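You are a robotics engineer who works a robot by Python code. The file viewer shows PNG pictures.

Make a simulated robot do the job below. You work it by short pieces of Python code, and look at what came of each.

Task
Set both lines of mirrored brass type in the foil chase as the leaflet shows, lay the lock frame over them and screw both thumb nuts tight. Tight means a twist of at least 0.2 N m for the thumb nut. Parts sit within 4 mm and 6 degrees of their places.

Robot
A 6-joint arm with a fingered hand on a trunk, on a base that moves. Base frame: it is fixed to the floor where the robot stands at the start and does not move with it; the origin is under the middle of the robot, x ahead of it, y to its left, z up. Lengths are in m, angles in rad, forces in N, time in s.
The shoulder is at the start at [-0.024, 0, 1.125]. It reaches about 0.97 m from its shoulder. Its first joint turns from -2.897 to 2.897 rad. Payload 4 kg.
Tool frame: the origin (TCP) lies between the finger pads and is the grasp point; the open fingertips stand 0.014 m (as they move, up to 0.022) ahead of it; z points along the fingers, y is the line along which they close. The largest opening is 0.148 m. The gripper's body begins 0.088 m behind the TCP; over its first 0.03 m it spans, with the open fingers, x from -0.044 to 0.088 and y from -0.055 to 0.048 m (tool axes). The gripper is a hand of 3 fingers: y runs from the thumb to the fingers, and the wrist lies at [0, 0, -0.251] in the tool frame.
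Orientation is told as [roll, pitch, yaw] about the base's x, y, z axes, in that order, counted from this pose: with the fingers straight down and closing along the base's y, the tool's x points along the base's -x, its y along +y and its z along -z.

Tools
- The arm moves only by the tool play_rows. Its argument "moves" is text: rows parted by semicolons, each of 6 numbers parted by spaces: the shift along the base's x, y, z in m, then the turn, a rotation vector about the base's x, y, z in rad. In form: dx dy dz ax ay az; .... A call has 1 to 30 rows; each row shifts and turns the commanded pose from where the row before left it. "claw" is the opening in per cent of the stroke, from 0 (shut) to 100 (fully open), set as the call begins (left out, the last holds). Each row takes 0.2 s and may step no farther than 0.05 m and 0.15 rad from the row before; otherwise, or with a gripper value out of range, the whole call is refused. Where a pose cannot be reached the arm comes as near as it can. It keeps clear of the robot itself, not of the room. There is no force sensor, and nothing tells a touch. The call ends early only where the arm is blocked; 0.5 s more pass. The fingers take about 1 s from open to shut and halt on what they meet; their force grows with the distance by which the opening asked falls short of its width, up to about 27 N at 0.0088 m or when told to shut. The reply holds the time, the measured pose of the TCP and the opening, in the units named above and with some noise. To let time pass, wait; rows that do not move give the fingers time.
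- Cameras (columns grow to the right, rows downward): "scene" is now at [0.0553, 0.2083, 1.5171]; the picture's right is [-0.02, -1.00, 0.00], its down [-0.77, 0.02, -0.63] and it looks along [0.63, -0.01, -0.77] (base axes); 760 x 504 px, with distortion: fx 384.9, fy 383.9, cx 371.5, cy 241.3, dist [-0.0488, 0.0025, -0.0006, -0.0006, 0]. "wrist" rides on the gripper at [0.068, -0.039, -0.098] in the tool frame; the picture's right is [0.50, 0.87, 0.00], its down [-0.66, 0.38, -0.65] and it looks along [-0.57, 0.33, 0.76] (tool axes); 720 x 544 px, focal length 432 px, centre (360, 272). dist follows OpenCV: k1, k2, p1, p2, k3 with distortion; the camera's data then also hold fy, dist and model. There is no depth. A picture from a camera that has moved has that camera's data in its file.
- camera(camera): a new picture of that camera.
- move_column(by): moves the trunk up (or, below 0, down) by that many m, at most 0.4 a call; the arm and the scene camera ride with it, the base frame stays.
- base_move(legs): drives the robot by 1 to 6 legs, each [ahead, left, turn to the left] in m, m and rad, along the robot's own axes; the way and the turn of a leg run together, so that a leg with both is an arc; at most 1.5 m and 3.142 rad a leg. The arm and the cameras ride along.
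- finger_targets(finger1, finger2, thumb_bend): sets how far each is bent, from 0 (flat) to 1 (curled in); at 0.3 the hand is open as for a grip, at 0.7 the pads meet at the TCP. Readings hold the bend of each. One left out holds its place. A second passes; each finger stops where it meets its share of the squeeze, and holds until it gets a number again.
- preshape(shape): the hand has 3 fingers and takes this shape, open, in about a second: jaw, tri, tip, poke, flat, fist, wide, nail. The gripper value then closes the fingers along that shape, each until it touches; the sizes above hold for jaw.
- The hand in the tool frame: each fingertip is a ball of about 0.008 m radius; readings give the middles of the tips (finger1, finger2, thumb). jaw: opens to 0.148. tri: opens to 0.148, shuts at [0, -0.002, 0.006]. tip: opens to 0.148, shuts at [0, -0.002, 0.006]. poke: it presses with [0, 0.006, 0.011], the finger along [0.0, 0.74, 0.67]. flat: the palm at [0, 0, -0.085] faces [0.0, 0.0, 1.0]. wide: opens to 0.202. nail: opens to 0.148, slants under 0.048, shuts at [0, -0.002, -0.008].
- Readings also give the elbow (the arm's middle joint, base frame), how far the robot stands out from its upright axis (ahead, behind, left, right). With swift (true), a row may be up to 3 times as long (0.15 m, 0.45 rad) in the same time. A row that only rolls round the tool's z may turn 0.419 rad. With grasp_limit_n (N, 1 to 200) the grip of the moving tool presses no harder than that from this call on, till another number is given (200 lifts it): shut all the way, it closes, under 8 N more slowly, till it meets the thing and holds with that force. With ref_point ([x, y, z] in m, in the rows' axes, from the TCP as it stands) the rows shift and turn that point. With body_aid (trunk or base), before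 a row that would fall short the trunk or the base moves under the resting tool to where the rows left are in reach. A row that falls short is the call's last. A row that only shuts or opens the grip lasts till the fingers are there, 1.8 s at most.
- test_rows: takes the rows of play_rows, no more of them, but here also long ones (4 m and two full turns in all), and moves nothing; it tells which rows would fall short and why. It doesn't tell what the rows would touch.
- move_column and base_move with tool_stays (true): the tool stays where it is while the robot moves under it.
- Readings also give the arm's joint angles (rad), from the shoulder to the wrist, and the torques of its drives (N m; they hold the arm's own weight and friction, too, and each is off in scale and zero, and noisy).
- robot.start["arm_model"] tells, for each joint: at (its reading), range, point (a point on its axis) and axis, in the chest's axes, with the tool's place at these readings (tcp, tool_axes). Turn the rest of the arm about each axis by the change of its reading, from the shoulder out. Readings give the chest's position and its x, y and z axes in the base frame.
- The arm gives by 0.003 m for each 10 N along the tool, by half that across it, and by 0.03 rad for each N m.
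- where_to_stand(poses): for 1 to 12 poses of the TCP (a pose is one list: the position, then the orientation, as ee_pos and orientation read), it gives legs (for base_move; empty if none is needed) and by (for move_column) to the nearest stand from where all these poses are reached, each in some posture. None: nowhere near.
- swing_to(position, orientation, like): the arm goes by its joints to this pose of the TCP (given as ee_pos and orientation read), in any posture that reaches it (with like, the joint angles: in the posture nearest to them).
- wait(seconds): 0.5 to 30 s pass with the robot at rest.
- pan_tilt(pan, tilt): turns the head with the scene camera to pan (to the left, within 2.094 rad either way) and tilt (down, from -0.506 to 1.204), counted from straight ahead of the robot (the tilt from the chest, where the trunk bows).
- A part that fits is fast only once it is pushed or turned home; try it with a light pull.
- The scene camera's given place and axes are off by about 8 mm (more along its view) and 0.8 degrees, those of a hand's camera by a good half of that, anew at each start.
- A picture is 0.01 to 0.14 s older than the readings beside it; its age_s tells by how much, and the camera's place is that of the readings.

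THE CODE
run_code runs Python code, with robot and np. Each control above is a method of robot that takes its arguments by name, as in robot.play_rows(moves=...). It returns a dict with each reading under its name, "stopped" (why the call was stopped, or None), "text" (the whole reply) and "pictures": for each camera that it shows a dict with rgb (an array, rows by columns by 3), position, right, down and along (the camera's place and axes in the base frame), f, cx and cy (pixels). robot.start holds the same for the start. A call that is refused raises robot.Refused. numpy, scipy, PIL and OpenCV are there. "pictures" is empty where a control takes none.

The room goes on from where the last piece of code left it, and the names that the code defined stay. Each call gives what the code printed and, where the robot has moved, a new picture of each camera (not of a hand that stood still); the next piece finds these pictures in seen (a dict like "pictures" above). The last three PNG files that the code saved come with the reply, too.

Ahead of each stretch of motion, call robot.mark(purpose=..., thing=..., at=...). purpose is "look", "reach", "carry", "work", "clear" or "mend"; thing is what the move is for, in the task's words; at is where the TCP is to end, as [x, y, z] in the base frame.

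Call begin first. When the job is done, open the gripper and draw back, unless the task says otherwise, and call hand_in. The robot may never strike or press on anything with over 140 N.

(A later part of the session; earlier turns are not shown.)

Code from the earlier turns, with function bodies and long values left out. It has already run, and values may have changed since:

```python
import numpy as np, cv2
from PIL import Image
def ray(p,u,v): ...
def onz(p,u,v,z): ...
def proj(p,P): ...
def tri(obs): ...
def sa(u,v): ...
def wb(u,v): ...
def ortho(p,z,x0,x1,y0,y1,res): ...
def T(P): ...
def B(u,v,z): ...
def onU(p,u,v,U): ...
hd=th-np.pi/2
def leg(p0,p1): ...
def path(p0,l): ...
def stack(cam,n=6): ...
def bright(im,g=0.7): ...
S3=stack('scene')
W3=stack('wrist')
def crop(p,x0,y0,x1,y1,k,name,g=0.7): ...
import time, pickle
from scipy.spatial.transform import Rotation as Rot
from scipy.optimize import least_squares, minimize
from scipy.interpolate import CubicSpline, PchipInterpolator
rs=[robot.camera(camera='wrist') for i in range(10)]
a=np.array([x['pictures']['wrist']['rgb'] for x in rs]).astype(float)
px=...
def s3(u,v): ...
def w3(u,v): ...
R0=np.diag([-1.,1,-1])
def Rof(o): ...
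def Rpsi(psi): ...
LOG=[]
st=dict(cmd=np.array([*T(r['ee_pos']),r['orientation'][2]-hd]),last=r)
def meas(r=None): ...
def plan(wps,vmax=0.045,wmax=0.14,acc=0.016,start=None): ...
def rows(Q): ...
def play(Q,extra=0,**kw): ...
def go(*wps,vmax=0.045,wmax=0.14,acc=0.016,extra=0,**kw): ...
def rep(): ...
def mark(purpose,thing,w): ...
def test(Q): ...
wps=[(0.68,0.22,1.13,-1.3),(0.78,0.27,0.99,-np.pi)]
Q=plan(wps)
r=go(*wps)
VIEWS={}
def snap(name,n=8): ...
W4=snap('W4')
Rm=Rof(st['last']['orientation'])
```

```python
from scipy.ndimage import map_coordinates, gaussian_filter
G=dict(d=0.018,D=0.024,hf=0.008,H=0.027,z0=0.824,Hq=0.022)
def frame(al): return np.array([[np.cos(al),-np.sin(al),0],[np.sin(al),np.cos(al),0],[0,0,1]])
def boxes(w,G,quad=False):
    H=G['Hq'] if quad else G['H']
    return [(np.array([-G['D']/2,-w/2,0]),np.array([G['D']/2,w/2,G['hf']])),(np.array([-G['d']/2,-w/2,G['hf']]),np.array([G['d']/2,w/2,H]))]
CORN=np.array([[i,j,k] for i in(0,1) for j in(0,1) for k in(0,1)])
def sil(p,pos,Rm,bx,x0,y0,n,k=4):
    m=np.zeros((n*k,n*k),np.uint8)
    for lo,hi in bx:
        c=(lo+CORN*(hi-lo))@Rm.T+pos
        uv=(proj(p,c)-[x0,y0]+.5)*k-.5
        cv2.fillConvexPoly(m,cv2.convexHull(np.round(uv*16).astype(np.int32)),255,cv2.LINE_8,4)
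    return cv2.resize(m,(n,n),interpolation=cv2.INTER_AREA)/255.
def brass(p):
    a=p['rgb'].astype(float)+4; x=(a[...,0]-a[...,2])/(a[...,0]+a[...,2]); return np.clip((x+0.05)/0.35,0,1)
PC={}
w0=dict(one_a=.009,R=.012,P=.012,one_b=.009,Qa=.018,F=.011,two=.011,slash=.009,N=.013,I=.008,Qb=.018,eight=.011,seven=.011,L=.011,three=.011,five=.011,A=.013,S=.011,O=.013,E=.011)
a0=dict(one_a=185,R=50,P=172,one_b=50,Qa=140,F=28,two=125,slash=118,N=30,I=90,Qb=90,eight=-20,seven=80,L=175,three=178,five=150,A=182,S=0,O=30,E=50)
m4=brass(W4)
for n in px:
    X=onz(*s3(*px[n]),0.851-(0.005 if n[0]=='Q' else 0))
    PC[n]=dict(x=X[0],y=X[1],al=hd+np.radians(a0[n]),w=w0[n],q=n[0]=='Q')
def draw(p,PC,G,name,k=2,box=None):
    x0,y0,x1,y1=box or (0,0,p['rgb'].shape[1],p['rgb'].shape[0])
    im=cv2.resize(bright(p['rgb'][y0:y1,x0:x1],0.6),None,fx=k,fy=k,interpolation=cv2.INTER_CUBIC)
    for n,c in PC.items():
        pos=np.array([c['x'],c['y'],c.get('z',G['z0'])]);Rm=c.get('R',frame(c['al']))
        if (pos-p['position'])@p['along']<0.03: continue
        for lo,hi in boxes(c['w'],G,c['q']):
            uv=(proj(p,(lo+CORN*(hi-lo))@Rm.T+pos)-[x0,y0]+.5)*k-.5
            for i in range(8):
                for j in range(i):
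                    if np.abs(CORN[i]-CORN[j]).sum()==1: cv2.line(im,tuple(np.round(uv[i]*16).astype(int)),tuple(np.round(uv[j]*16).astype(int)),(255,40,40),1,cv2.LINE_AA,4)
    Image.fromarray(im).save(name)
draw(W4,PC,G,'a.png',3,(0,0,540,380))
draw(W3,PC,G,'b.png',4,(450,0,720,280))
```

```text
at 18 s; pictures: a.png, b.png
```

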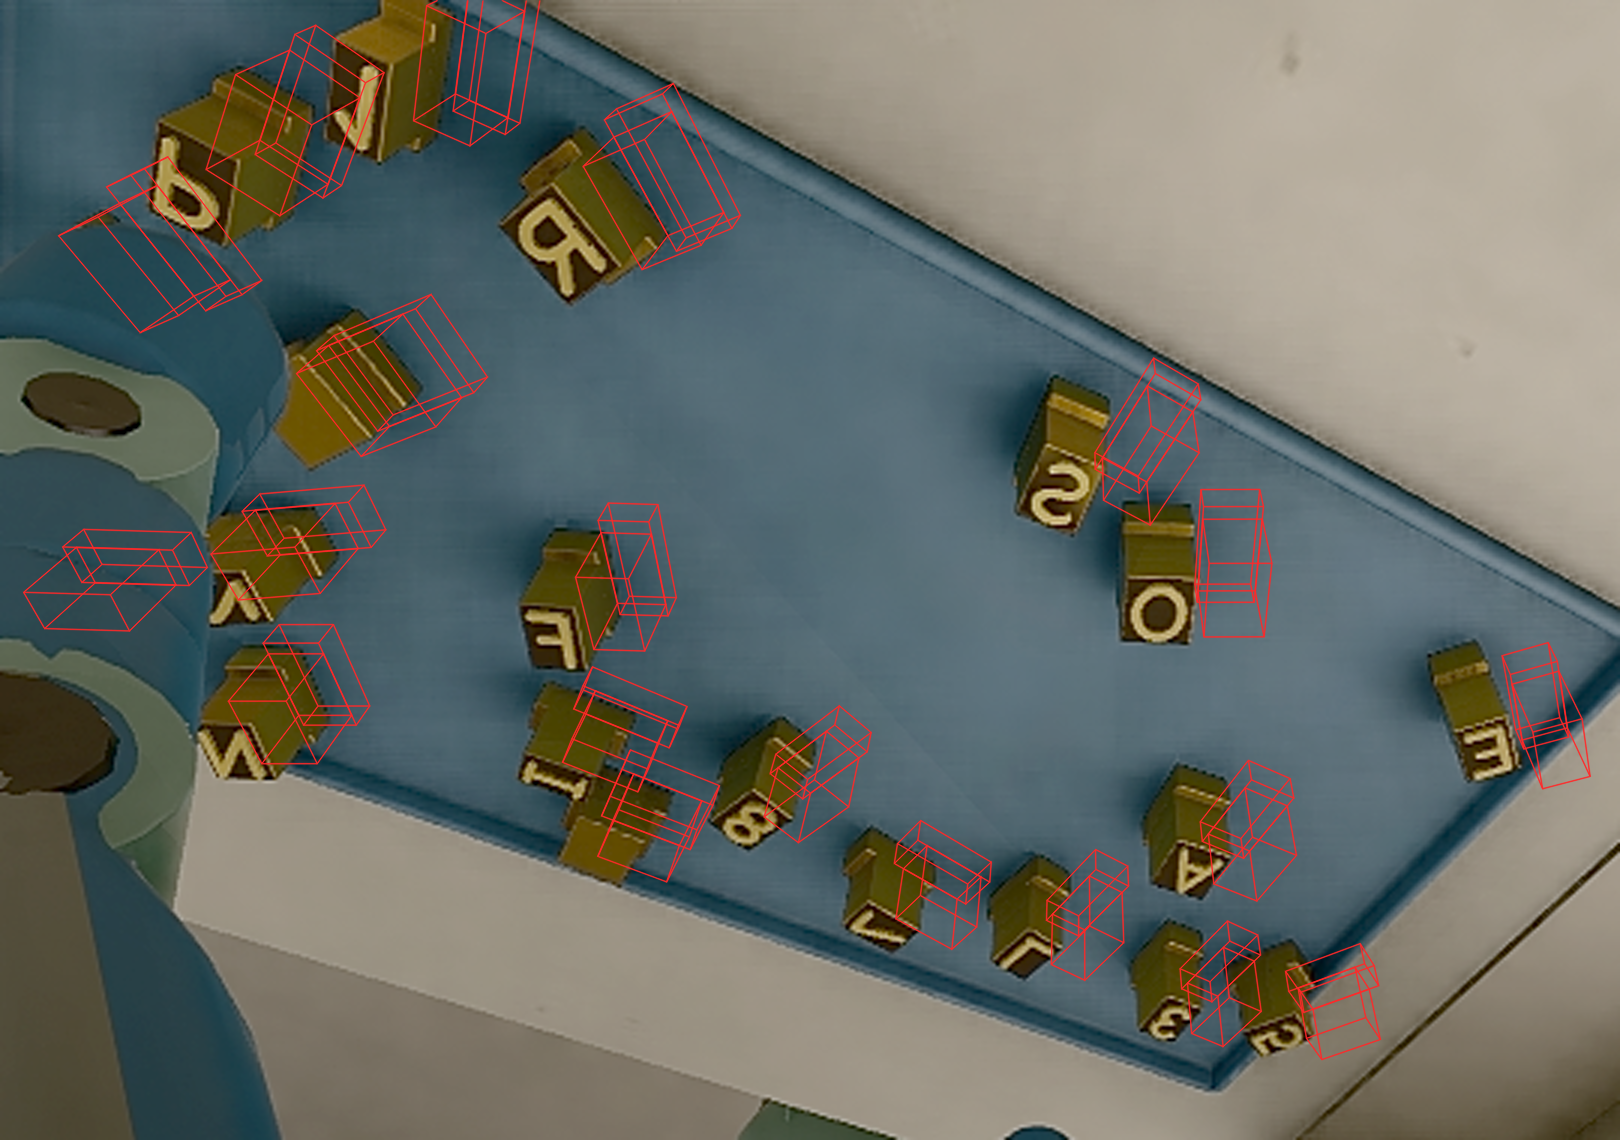

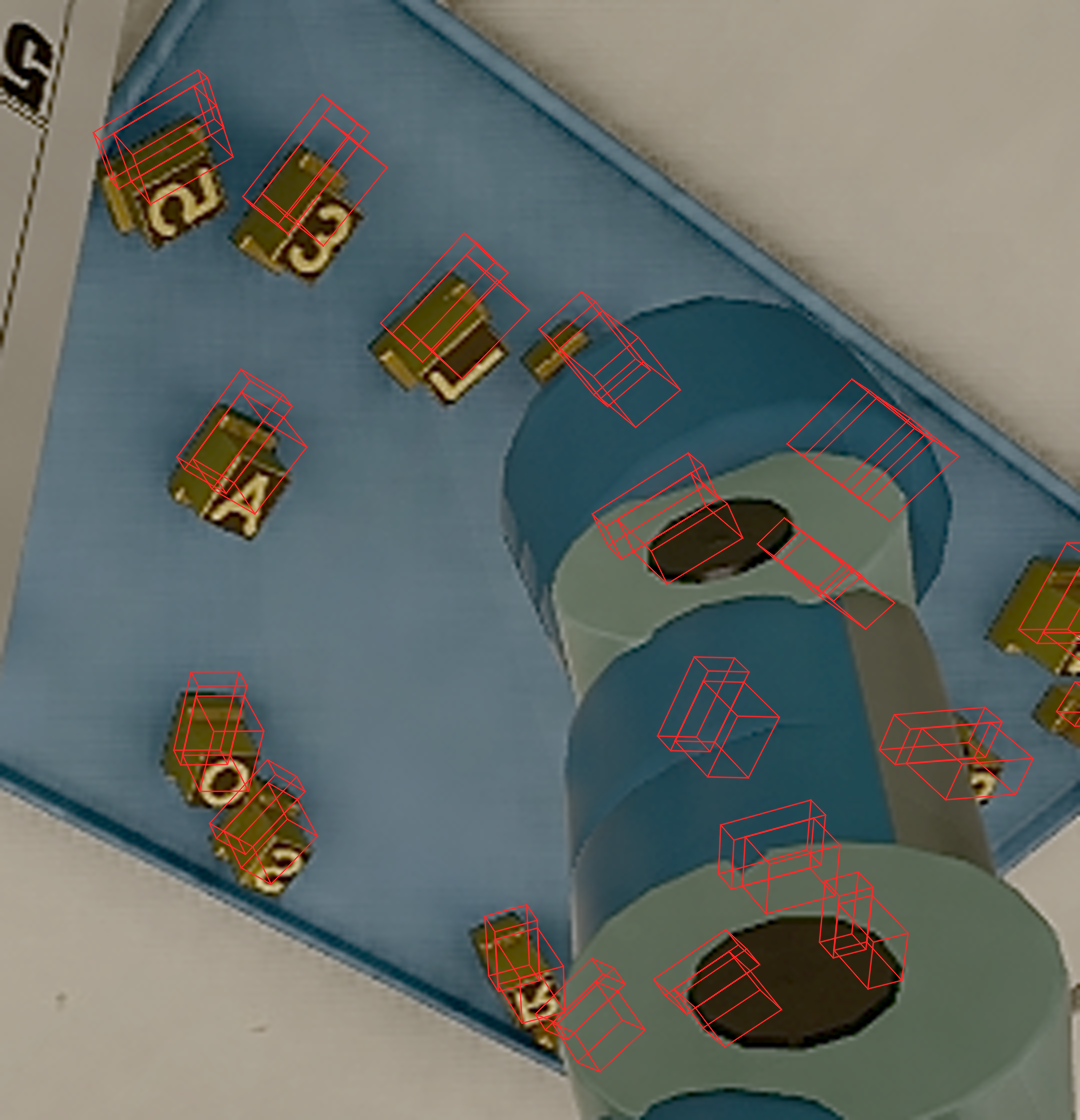

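```python
def camR(p): return np.stack([p['right'],p['down'],p['along']],1)
def corr(p,x,y=None):
    q=dict(p); R=camR(p); u,_,vt=np.linalg.svd(R); R=u@vt
    pos=p['position']+R@x[:3]; R=R@Rot.from_rotvec(x[3:6]).as_matrix()
    if y is not None:
        c=p['position']+camR(p)@np.array([0,0,0.126]); dR=Rot.from_rotvec(y[3:6]).as_matrix()
        pos=c+dR@(pos-c)+y[:3]; R=dR@R
    q['position']=pos; q['right'],q['down'],q['along']=R.T; return q
c4=dict(P=(192,181),one_a=(357,110),R=(566,248),F=(552,637),I=(555,779),Qb=(598,850),eight=(748,822),seven=(878,918),L=(1024,946),A=(1196,868),three=(1168,1020),five=(1278,1032),S=(1057,493),O=(1158,611),E=(1489,753))
c3=dict(A=(1021,250),five=(991,103),three=(1060,119),O=(1012,392),S=(1040,433),L=(1132,186))
names=list(px)
def resid(x):
    he,hs=x[:6],x[6:12]; zz=x[12]; P=x[13:].reshape(-1,2); out=[he[:3]/0.003,he[3:]/0.005,hs[:3]/0.008,hs[3:]/0.012]
    a,b,c=corr(S3,hs),corr(W3,he),corr(W4,he)
    for i,n in enumerate(names):
        X=np.r_[P[i],zz-(0.005 if n[0]=='Q' else 0)]
        out.append((proj(a,X)[0]-s3(*px[n])[1:])/0.6)
        if n in c3: out.append((proj(b,X)[0]-w3(*c3[n])[1:])/0.8)
        if n in c4: out.append((proj(c,X)[0]-((np.array(c4[n])+.5)/3-.5))/0.8)
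    return np.concatenate(out)
x0=np.r_[np.zeros(12),0.85,np.ravel([[PC[n]['x'],PC[n]['y']] for n in names])]
so=least_squares(resid,x0,loss='soft_l1'); x=so.x
print(x[:6],x[6:12],x[12],np.sqrt(np.mean(so.fun**2)))
print('sd',np.sqrt(np.diag(np.linalg.inv(so.jac.T@so.jac)))[:15])
HE=x[:6].copy();HS=x[6:12].copy();G['z0']=x[12]-G['H']
for i,n in enumerate(names): PC[n]['x'],PC[n]['y']=x[13+2*i:15+2*i]
draw(corr(W4,HE),PC,G,'a.png',3,(0,0,540,380))
```

```text
[ 0.0063 -0.0025 -0.0071 -0.0009  0.0031  0.0006] [-0.0048  0.0024  0.0073  0.0012 -0.0044 -0.0111] 0.8515090863414855 0.6866076201098067
sd [0.0025 0.004  0.0049 0.0044 0.0056 0.0047 0.006  0.0058 0.009  0.0083
 0.0084 0.0063 0.0067 0.0028 0.002 ]
at 18 s; pictures: a.png
```

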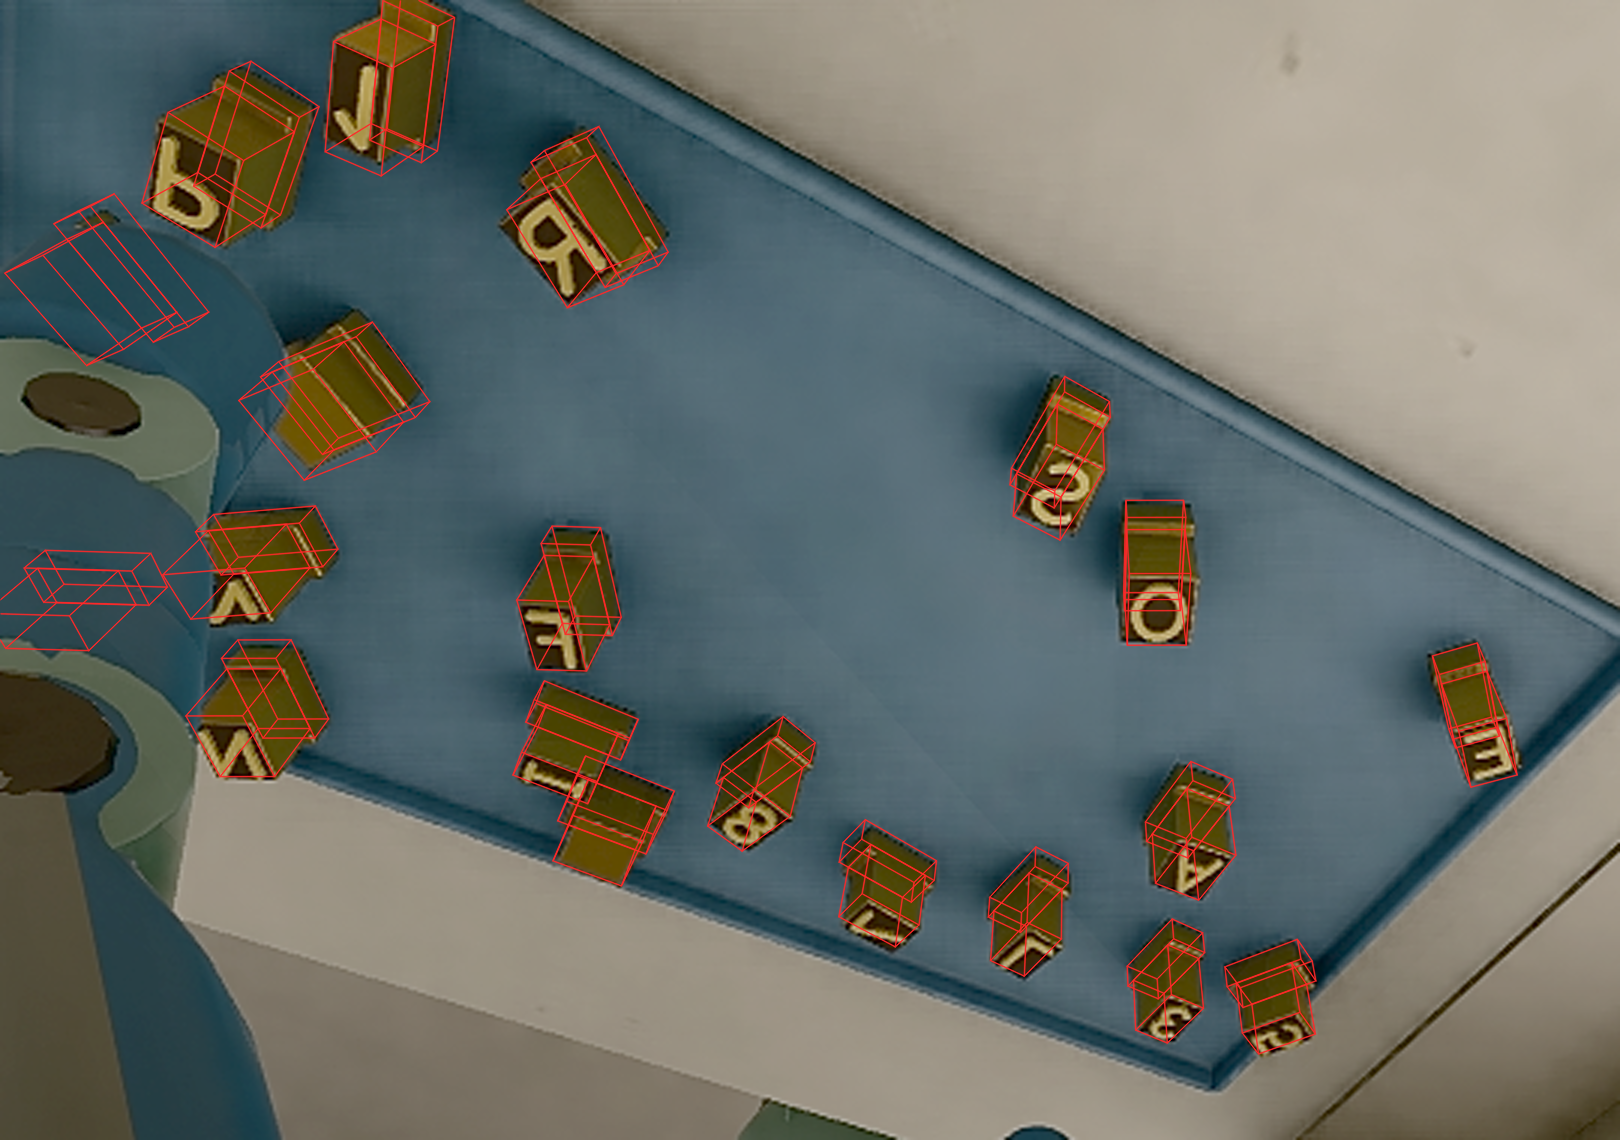

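```python
# dims vector: d, D, hf, H, w
PV=[((0,-.5),(0,0)),((0,.5),(0,0)),((0,.5),(1,0)),((.5,0),(1,0)),((.5,0),(0,1)),((-.5,0),(0,1)),((-.5,0),(1,0)),((0,-.5),(1,0))]
def VM(i,sb):
    (cd,cD),(chf,cH)=PV[i]; return np.array([[cd,cD,0,0,0],[0,0,0,0,sb*.5],[0,0,chf,cH,0]],float)
EDG=[(VM(i,sb),VM((i+1)%8,sb)) for sb in(-1,1) for i in range(8)]+[(VM(i,-1),VM(i,1)) for i in range(8)]
def dims(c,G): return np.array([G['d'],G['D'],G['hf'],G['Hq'] if c['q'] else G['H'],c['w']])
def ppose(c,G): return np.array([c['x'],c['y'],c.get('z',G['z0'])]),c.get('R',frame(c['al']))
def hit(o,Dr,pos,Rm,bx,shr=0.0):
    ol=(o-pos)@Rm; dl=Dr@Rm; dl=np.where(np.abs(dl)<1e-12,1e-12,dl); best=np.full(len(Dr),np.inf)
    for lo,hi in bx:
        t1=(lo+shr-ol)/dl;t2=(hi-shr-ol)/dl; tn=np.minimum(t1,t2).max(1);tf=np.maximum(t1,t2).min(1)
        best=np.where((tn<tf)&(tn>0),np.minimum(best,tn),best)
    return best
def rays(p,uv):
    x=(uv[:,0]-p['cx'])/p['f'];y=(uv[:,1]-p['cy'])/p.get('fy',p['f'])
    return np.outer(x,p['right'])+np.outer(y,p['down'])+p['along']
def prep(p):
    if '_f' not in p: p['_f']=np.sqrt(p['rgb'].astype(np.float32)+2); p['_b']=brass(p).astype(np.float32)
def samp(a,uv):
    u=uv[...,0].astype(np.float32);v=uv[...,1].astype(np.float32)
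    return cv2.remap(a,u.reshape(len(u),-1),v.reshape(len(v),-1),cv2.INTER_CUBIC,borderMode=cv2.BORDER_REPLICATE).reshape(uv.shape[:-1]+a.shape[2:])
def sil_obs(p,c,G,others=(),rng=3.0,step=1.5,extra=()):
    # p: corrected view (prepped). returns coefficient mats, normals, targets
    pos,Rm=ppose(c,G); dm=dims(c,G); bx=boxes(c['w'],G,c['q']); Ms=[];Ns=[];UV=[]
    if (pos-p['position'])@p['along']<0.03: return None
    for A_,B_ in EDG:
        a,b=proj(p,np.array([A_@dm,B_@dm])@Rm.T+pos); L=np.linalg.norm(b-a)
        if L<4: continue
        t=np.arange(1.5,L-1.4,step)/L; nn=np.array([b[1]-a[1],a[0]-b[0]])/L
        Ms+= [A_*(1-x)+B_*x for x in t]; Ns+=[nn]*len(t)
    if not Ms: return None
    Ms=np.array(Ms);Ns=np.array(Ns); X=(Ms@dm)@Rm.T+pos; UV=proj(p,X); o=p['position']
    h=lambda s_:np.isfinite(hit(o,rays(p,UV+s_*Ns),pos,Rm,bx))
    hp,hm=h(.3),h(-.3); ok=hp^hm; Ns=np.where(hp[:,None],-Ns,Ns)
    ok&=~h(2.0)
    ok&=(UV[:,0]>4)&(UV[:,0]<715)&(UV[:,1]>4)&(UV[:,1]<539)
    for c2 in others:
        p2,R2=ppose(c2,G)
        if np.linalg.norm(p2-pos)>0.08: continue
        for s_ in(-1.5,0,2.5): ok&=~np.isfinite(hit(o,rays(p,UV+s_*Ns),p2,R2,boxes(c2['w'],G,c2['q'])))
    dep=(X-o)@p['along']
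    for p2,R2,b2 in extra:
        for s_ in(-1.5,0,1.5): ok&=~(hit(o,rays(p,UV+s_*Ns),p2,R2,b2)<dep-0.0005)
    if ok.sum()<4: return None
    Ms,Ns,UV=Ms[ok],Ns[ok],UV[ok]
    off=np.arange(-rng-2,rng+2.01,.25); Tn=np.stack([-Ns[:,1],Ns[:,0]],1)
    pr=0;br=0
    for k in(-.8,0,.8):
        uv=UV[:,None]+off[None,:,None]*Ns[:,None]+k*Tn[:,None]; pr=pr+samp(p['_f'],uv)/3; br=br+samp(p['_b'],uv)/3
    ch=pr[...,2]-0.5*(pr[...,0]+pr[...,1])
    g=np.zeros(ch.shape); g[:,2:-2]=ch[:,4:]-ch[:,:-4]
    gb=np.zeros(ch.shape); gb[:,6:-6]=br[:,:-12]-br[:,12:]
    sc=g*np.clip(gb,0,0.6)*np.exp(-.5*(off/(rng*1.0))**2); sc[:,np.abs(off)>rng]=0
    j=sc.argmax(1); ii=np.arange(len(j))
    # centroid of the colour step
    w_=np.clip(g,0,None)*(np.abs(off[None]-off[j][:,None])<=1.76); cen=(w_*off).sum(1)/(w_.sum(1)+1e-9)
    ok=(gb[ii,j]>0.3)&(g[ii,j]>0.4)
    if ok.sum()<4: return None
    return Ms[ok],Ns[ok],(UV+cen[:,None]*Ns)[ok]
VIEWS={'W3':W3,'W4':W4}
for v in VIEWS.values(): prep(v); v['y']=np.zeros(6); v['has']=list(names)
GK=['d','D','hf','H','Hq','z0']; G['bias']=0.
S3pts={n:np.array(s3(*px[n])[1:]) for n in px}
def BA(vn,iters=(3,2,1.5),verbose=True):
    global HE,HS
    for rng in iters:
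        obs=[]
        for k,v in enumerate(vn):
            p=corr(VIEWS[v],HE,VIEWS[v]['y'])
            for i,n in enumerate(names):
                if n not in p['has']: continue
                o=sil_obs(p,PC[n],G,[PC[m] for m in p['has'] if m!=n],rng)
                if o is not None and len(o[0])>10: obs.append((k,i,*o))
        nv=len(vn)
        x0=np.r_[HE,HS,[G[k] for k in GK],G['bias'],np.ravel([[PC[n][k] for k in('x','y','al','w')] for n in names]),np.ravel([VIEWS[v]['y'] for v in vn])]
        K=np.concatenate([np.full(len(o[2]),o[0]) for o in obs]);I=np.concatenate([np.full(len(o[2]),o[1]) for o in obs])
        M=np.concatenate([o[2] for o in obs]);N=np.concatenate([o[3] for o in obs]);TG=np.concatenate([o[4] for o in obs])
        isq=np.array([PC[n]['q'] for n in names]); al0=np.array([PC[n]['al'] for n in names]); wz=np.array([PC[n]['w'] for n in names])
        def data(x):
            g=x[12:19];P=x[19:99].reshape(20,4);Y=x[99:].reshape(nv,6)
            dm=np.stack([np.full(20,g[0]),np.full(20,g[1]),np.full(20,g[2]),np.where(isq,g[4],g[3]),P[:,3]],1)
            l=np.einsum('nij,nj->ni',M,dm[I]);c,s_=np.cos(P[I,2]),np.sin(P[I,2])
            X=np.stack([P[I,0]+c*l[:,0]-s_*l[:,1],P[I,1]+s_*l[:,0]+c*l[:,1],g[5]+l[:,2]],1); e=np.zeros(len(X))
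            for k,v in enumerate(vn):
                m=K==k
                if m.any(): e[m]=((proj(corr(VIEWS[v],x[:6],Y[k]),X[m])-TG[m])*N[m]).sum(1)+g[6]
            return e,dm,P,Y,g
        def res(x):
            e,dm,P,Y,g=data(x); e=e/0.35; e=np.sign(e)*np.sqrt(2*np.log1p(e*e/2))*0.6
            sp=(proj(corr(S3,x[6:12]),np.c_[P[:,:2],g[5]+dm[:,3]])-np.array([S3pts[n] for n in names]))/0.8
            return np.concatenate([e,sp.ravel(),x[:3]/0.004,x[3:6]/0.006,x[6:9]/0.008,x[9:12]/0.012,(Y[:,:3]/0.0004).ravel(),(Y[:,3:]/0.0012).ravel(),(P[:,2]-al0)/0.1,(P[:,3]-wz)/0.002,[g[6]/0.3]])
        xs=np.r_[np.full(18,1e-3),0.3,np.tile([1e-3,1e-3,.03,1e-3],20),np.full(6*nv,1e-3)]
        so=least_squares(res,x0,x_scale=xs,max_nfev=12); x=so.x
        HE=x[:6].copy();HS=x[6:12].copy()
        for k,val in zip(GK+['bias'],x[12:19]): G[k]=val
        for i,n in enumerate(names):
            for k,val in zip(('x','y','al','w'),x[19+4*i:23+4*i]): PC[n][k]=val
        for k,v in enumerate(vn): VIEWS[v]['y']=x[99+6*k:105+6*k].copy()
    e=data(x)[0]; sd=np.sqrt(np.diag(np.linalg.inv(so.jac.T@so.jac)))
    if verbose:
        print('n',len(e),'mad px',np.median(np.abs(e)).round(3),'HE',HE,'sd',sd[:6]); print({k:round(float(v),5) for k,v in G.items()},'sd z0',sd[17].round(4))
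        for k,v in enumerate(vn): print(v,np.round(VIEWS[v]['y']*1000,1),(K==k).sum(),np.median(np.abs(e[K==k])).round(2))
    return sd
def table(ns=None):
    for n in ns or names:
        c=PC[n]; print('%-6s'%n,T([c['x'],c['y'],0])[:2],'al %.1f'%np.degrees(c['al']-hd),'w %.2f'%(c['w']*1000))
G['d']=0.017;G['D']=0.022;G['H']=0.026
t0=time.time(); BA(['W3','W4'],(4,3,2,1.5)); table(); print(time.time()-t0)
draw(corr(W4,HE,W4['y']),PC,G,'a.png',3,(0,0,540,380))
def face(p,c,k=14,half=0.012):
    pos,Rm=ppose(c,G); g=np.linspace(half,-half,int(2*half*1000*k)); A_,B_=np.meshgrid(g,g,indexing='ij')
    X=np.stack([A_.ravel(),B_.ravel(),np.full(A_.size,dims(c,G)[3])],1)@Rm.T+pos
    return bright(samp(p['rgb'],proj(p,X).reshape(A_.shape+(2,))),0.6)
p=corr(W4,HE,W4['y']); fs=[face(p,PC[n],12) for n in names]
Image.fromarray(np.vstack([np.hstack(fs[i:i+5]) for i in range(0,20,5)])).save('b.png'); print(names)
```

```text
n 1801 mad px 0.168 HE [ 0.0046 -0.0043 -0.0059  0.0025  0.0056  0.0041] sd [0.0012 0.0026 0.0028 0.0017 0.0034 0.0039]
{'d': 0.01686, 'D': 0.02259, 'hf': 0.00943, 'H': 0.02738, 'z0': 0.81911, 'Hq': 0.02094, 'bias': -0.13705} sd z0 0.0042
W3 [-0.   0.  -0.   0.2  0.3  0.4] 414 0.17
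W4 [ 0.  -0.   0.1  0.   0.3 -0.4] 1387 0.17
one_a  [0.8984 0.244 ] al 183.6 w 9.10
R      [0.8628 0.238 ] al 61.1 w 13.20
P      [0.9207 0.2163] al 178.2 w 12.79
one_b  [0.9392 0.1806] al 46.9 w 7.83
Qa     [0.8992 0.1777] al 144.8 w 18.52
F      [0.8416 0.1545] al 25.0 w 11.61
two    [0.9065 0.1288] al 124.8 w 12.68
slash  [0.9407 0.0989] al 118.0 w 9.00
N      [0.8985 0.0854] al 26.6 w 13.95
I      [0.8303 0.1153] al 92.5 w 8.12
Qb     [0.814  0.0898] al 87.2 w 18.42
eight  [0.7849 0.125 ] al -20.4 w 12.13
seven  [0.7411 0.1062] al 79.0 w 11.55
L      [0.7022 0.1162] al 169.9 w 11.19
three  [0.6534 0.1126] al 181.4 w 11.39
five   [0.6222 0.1219] al 148.8 w 13.21
A      [0.6803 0.1647] al 187.0 w 14.40
S      [0.7614 0.2406] al 6.4 w 13.09
O      [0.7288 0.2266] al 28.2 w 15.06
E      [0.6399 0.2327] al 55.2 w 12.90
8.266972303390503
['one_a', 'R', 'P', 'one_b', 'Qa', 'F', 'two', 'slash', 'N', 'I', 'Qb', 'eight', 'seven', 'L', 'three', 'five', 'A', 'S', 'O', 'E']
at 18 s; pictures: a.png, b.png
```

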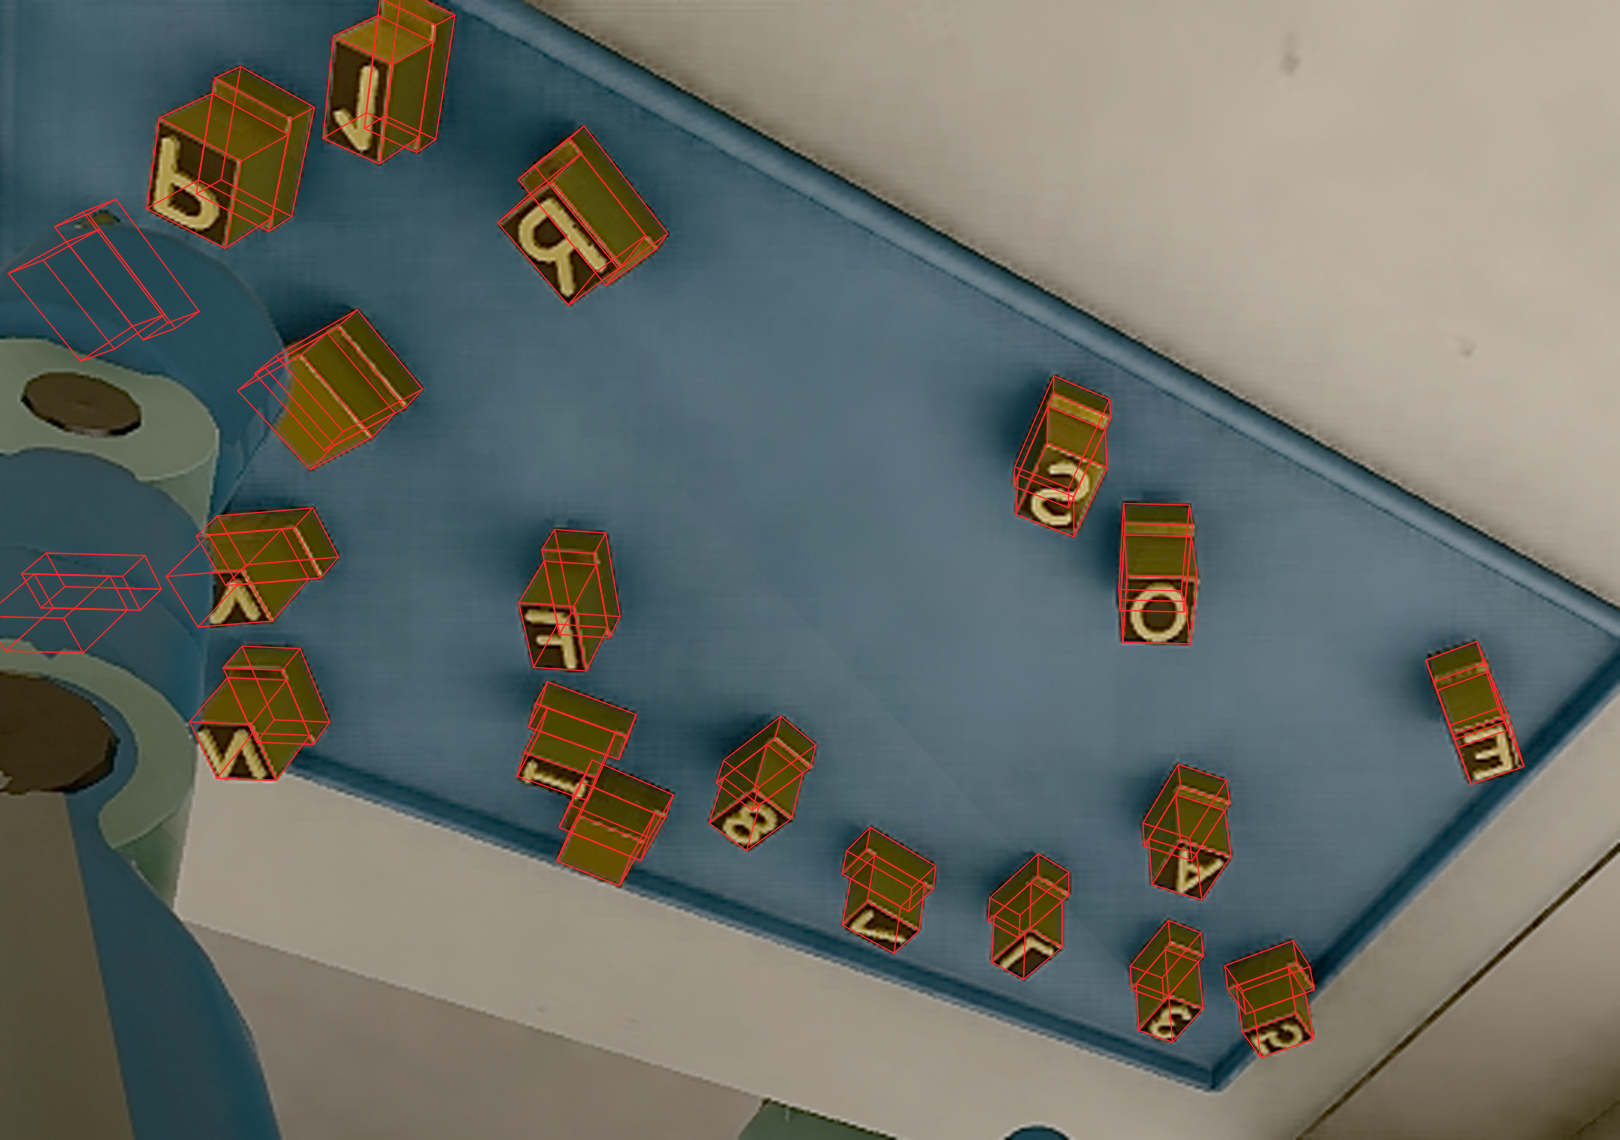

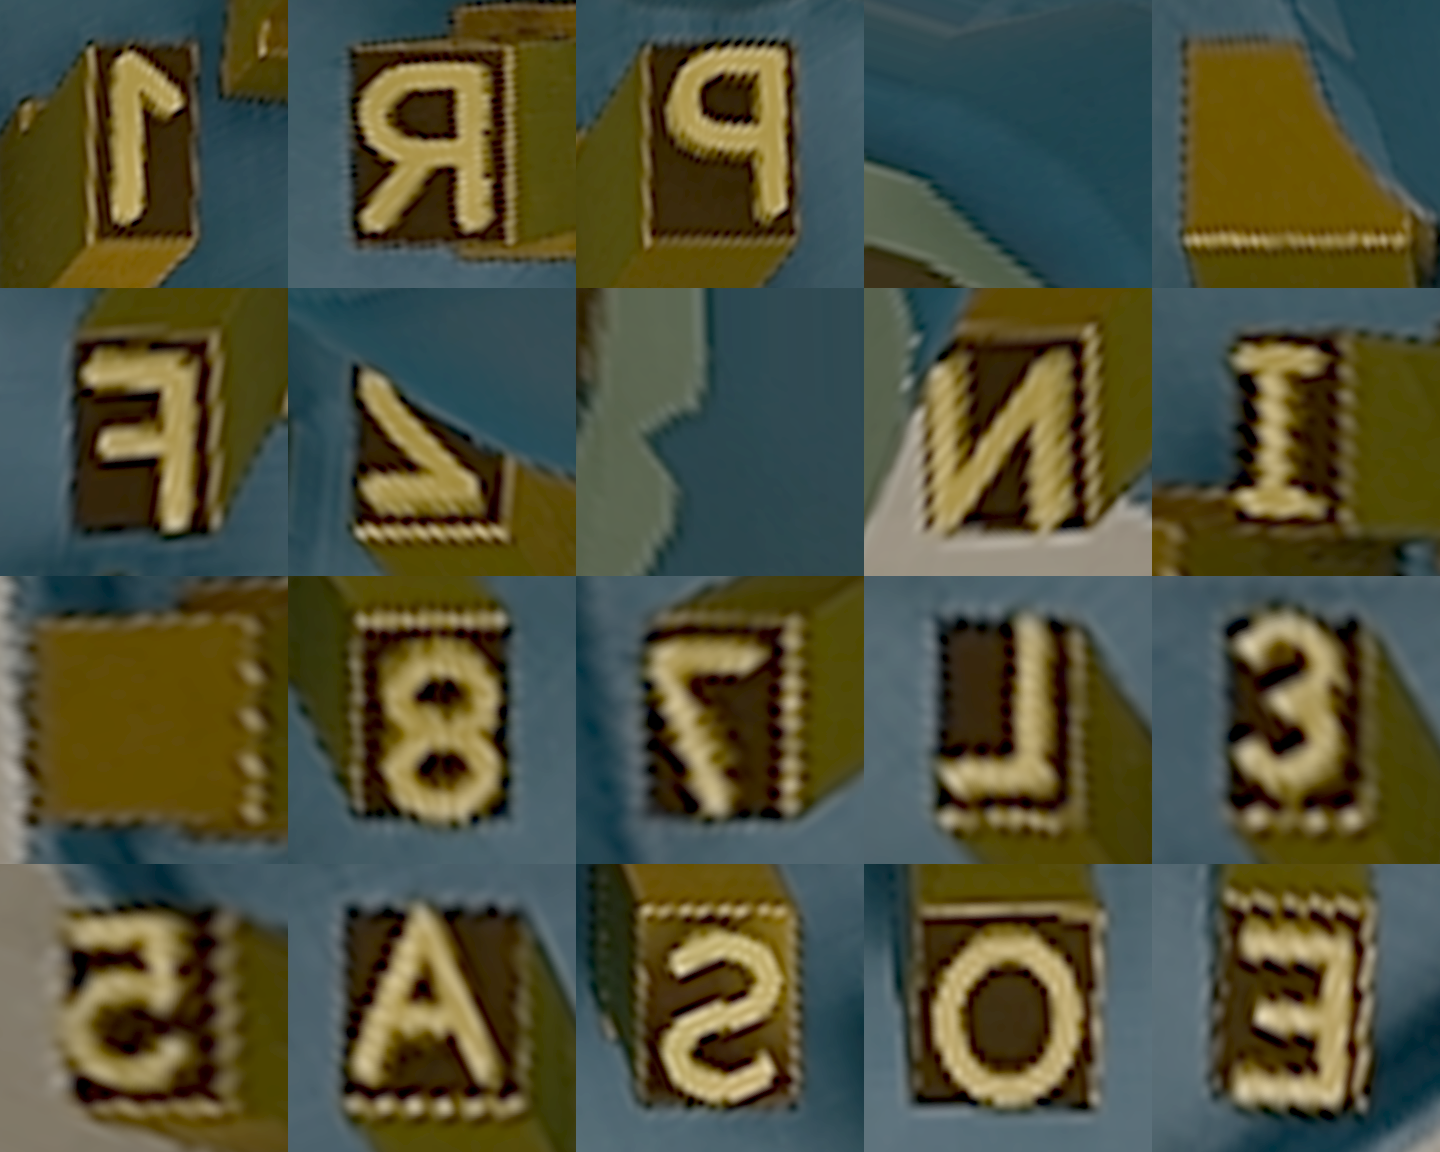

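```python
def gpose(n,z,yo=0.0095,xo=0.0,turn=0):
    c=PC[n]; psi=c['al']-hd-np.pi+turn; R=Rpsi(psi)
    P=np.array([c['x'],c['y'],0])-R[:,1]*yo-R[:,0]*xo
    return np.array([*T(P)[:2],z,psi])
w=gpose('S',0.888); print(w)
mark('reach','brass type S',gpose('S',0.848))
r=go(w,claw=24); print(r['text'])
W5=snap('W5'); S5=stack('scene')
crop(S5,300,60,440,220,8,'a.png',0.6)
crop(W5,200,100,520,420,4,'b.png',0.6)
```

```text
[ 0.7708  0.2396  0.888  -3.0306]
t 19.6 meas [ 0.7712  0.2406  0.8882 -3.0354] err mm [0.4 1.  0.2] dpsi -0.005 rp [0.004, -0.005] w 0.0735 q [-0.524, 0.565, 0.0, 1.819, -0.112, 0.651, 2.068]
clock: 19.6
ee_pos: [1.1287, 0.2962, 0.8882]
orientation: [0.004, -0.005, 2.13]
width: 0.0735
shape: jaw
bend: [0.53, 0.53, 0.47]
fingertips: [[0.0353, 0.0202, 0.0063], [-0.0352, 0.0208, 0.0052], [0.0, -0.0504, 0.0058]]
joint angles: [-0.524, 0.565, 0.0, 1.819, -0.112, 0.651, 2.068]
joint torques: [-0.67, -20.12, 0.52, -5.56, -0.1, 0.05, 0.12]
elbow: [0.9246, 0.4186, 1.3907]
joints allow a turn about the tool's z of: [0.873, -5.061]
trunk travel left (down, up): [-0.275, 0.042]
robot x, y, heading: [0.7286, 0.5598, -1.125]
stands out: [0.501, 0.278, 0.335, 0.26]
chest position: [0.7054, 0.6085, 1.1304]
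chest axes: [[0.4288, -0.8937, -0.1322], [0.9016, 0.4326, 0.0], [0.0572, -0.1192, 0.9912]]
head pan, tilt: [0.0, 1.199]
at 20 s; pictures: scene, wrist, a.png, b.png
```

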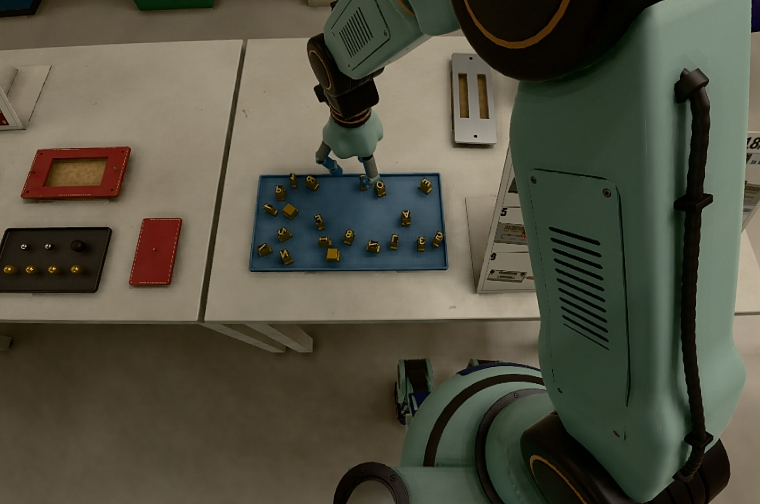

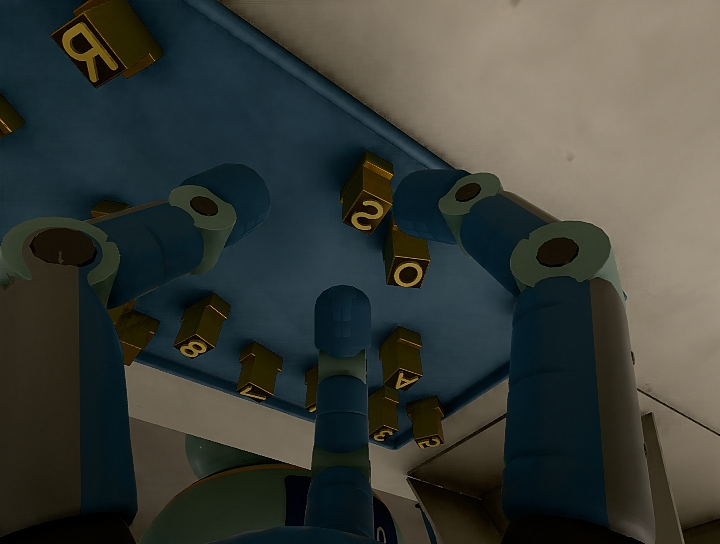

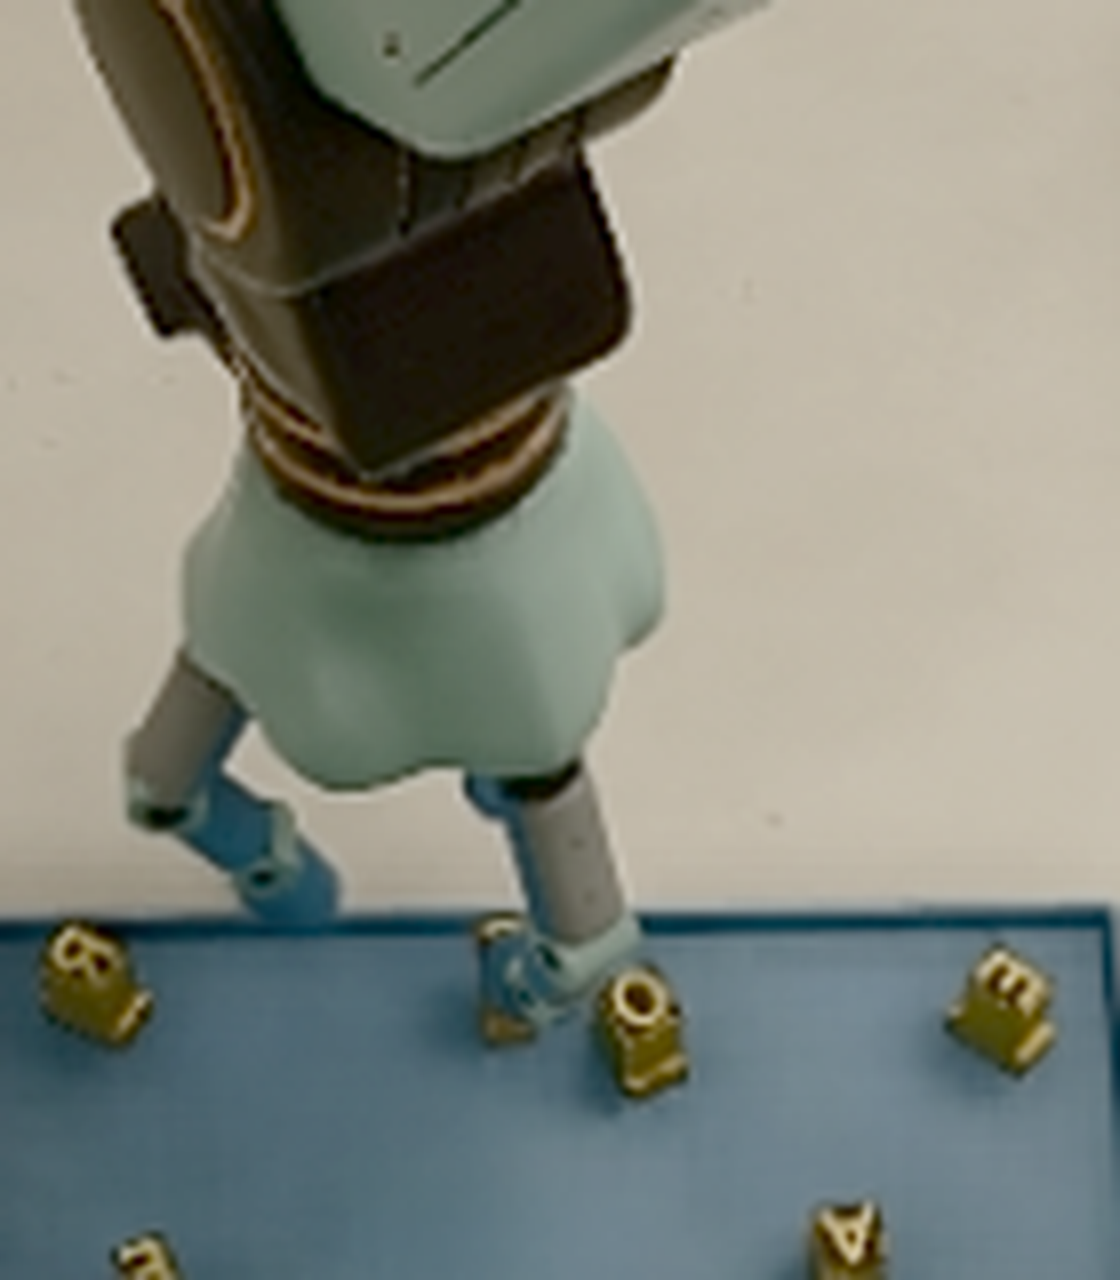

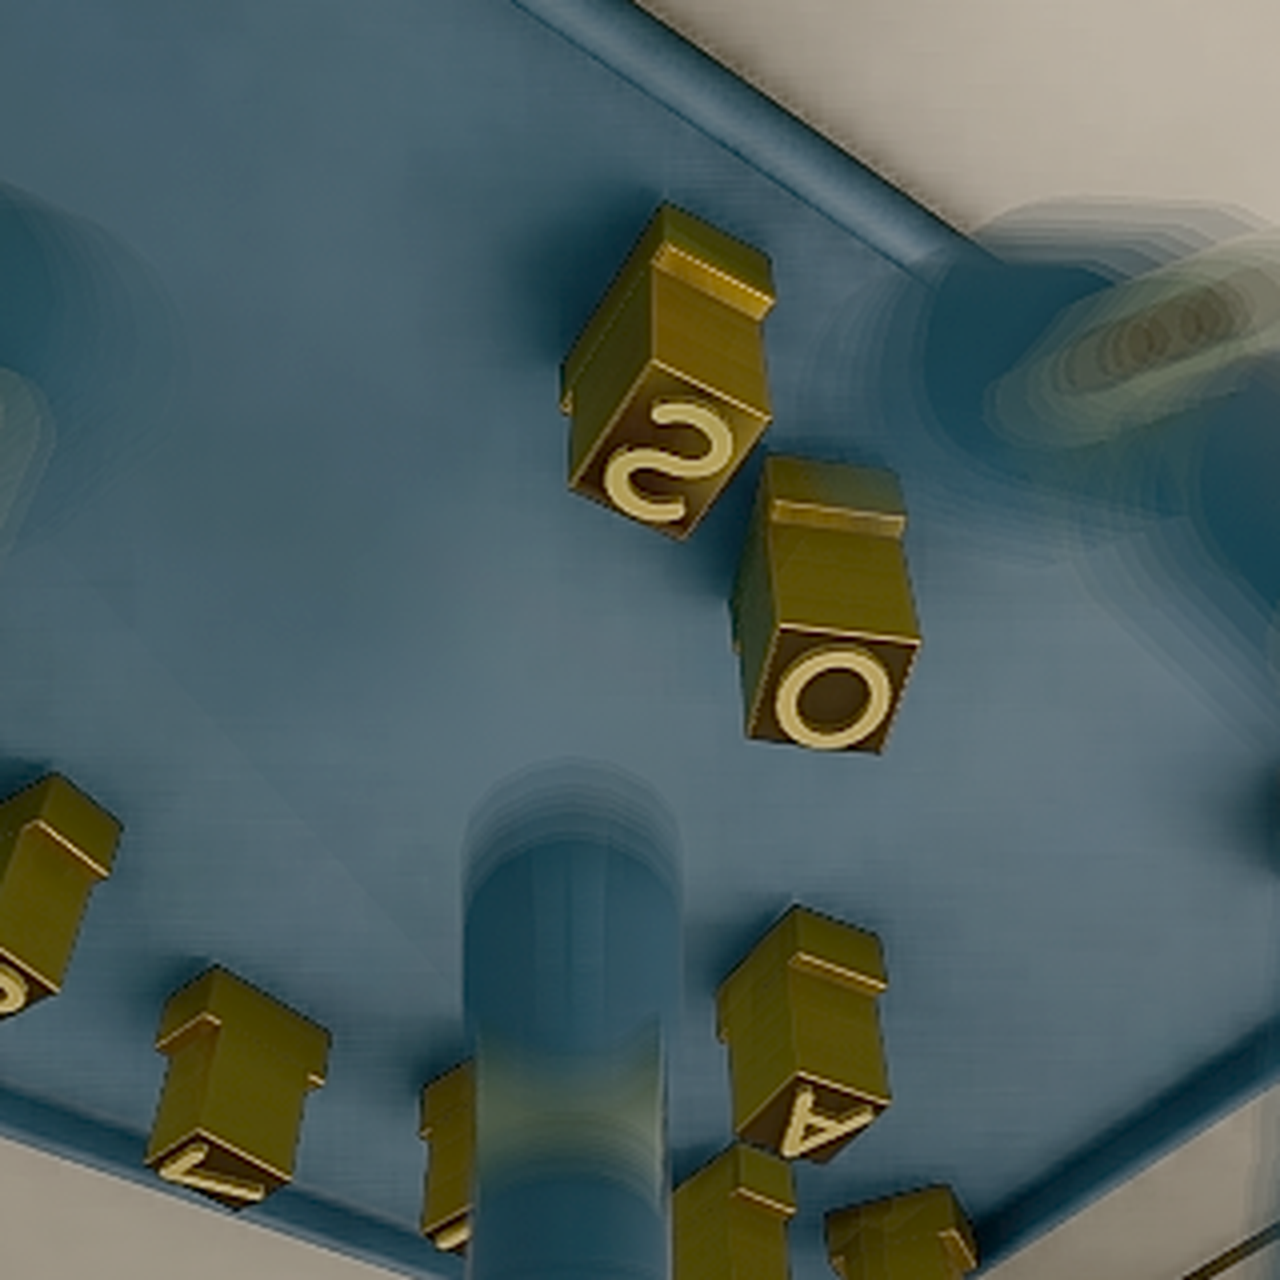

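```python
r=robot.wait(seconds=0.5); st['last']=r; rep(); print(r['bend'],r['fingertips'])
def snap(name,n=6,has=None):
    p=stack('wrist',n); p['read']={k:v for k,v in st['last'].items() if k not in('pictures','text')}; p['cmd']=st['cmd'].copy(); prep(p); p['y']=np.zeros(6); p['has']=list(INTRAY if has is None else has); VIEWS[name]=p; return p
INTRAY=list(names)
W5=snap('W5')
Rm=Rof(r['orientation']); print(Rm.T@(W5['position']-r['ee_pos']),Rm.T@W5['right'],Rm.T@W5['down'],Rm.T@W5['along'])
BA(['W3','W4','W5'],(6,4,2,1.5)); table(['S','O','F','I','R'])
def cv(v): v=VIEWS[v] if isinstance(v,str) else v; return corr(v,HE,v['y'])
draw(cv('W5'),PC,G,'a.png',2)
crop(W5,160,120,560,400,4,'b.png',0.5)
Image.fromarray(np.hstack([face(cv('W5'),PC['S'],25),face(cv('W5'),PC['S'],25)[::-1,::-1]])).save('c.png')
```

```text
t 20.6 meas [ 0.7711  0.2407  0.8885 -3.0354] err mm [0.3 1.1 0.5] dpsi -0.005 rp [0.004, -0.003] w 0.0353 q [-0.524, 0.564, 0.0, 1.819, -0.112, 0.653, 2.07]
[0.62, 0.62, 0.59] [[0.0195, 0.0118, 0.0057], [-0.0203, 0.0118, 0.0056], [0.0001, -0.0269, 0.0056]]
[ 0.0677 -0.0427 -0.0981] [0.4991 0.8665 0.0014] [-0.6541  0.3779 -0.6552] [-0.5683  0.3262  0.7554]
n 2847 mad px 0.186 HE [ 0.0059 -0.0045 -0.0054  0.0043  0.0033  0.008 ] sd [0.0011 0.0025 0.0028 0.0012 0.0033 0.0038]
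{'d': 0.01724, 'D': 0.02304, 'hf': 0.00963, 'H': 0.02785, 'z0': 0.81796, 'Hq': 0.02144, 'bias': -0.43193} sd z0 0.0038
W3 [-0.1  0.1 -0.1  0.1 -0.1  0.7] 421 0.19
W4 [ 0.9  0.9  0.1  0.9 -0.2 -0.8] 1421 0.18
W5 [-0.8 -1.  -0.  -1.1  0.1 -0.1] 1005 0.19
S      [0.762  0.2406] al 6.5 w 13.47
O      [0.7296 0.2265] al 27.0 w 15.52
F      [0.8428 0.1547] al 24.4 w 12.07
I      [0.8316 0.1154] al 92.2 w 8.82
R      [0.8635 0.2384] al 61.2 w 13.61
at 21 s; pictures: scene, wrist, a.png, b.png, c.png
```

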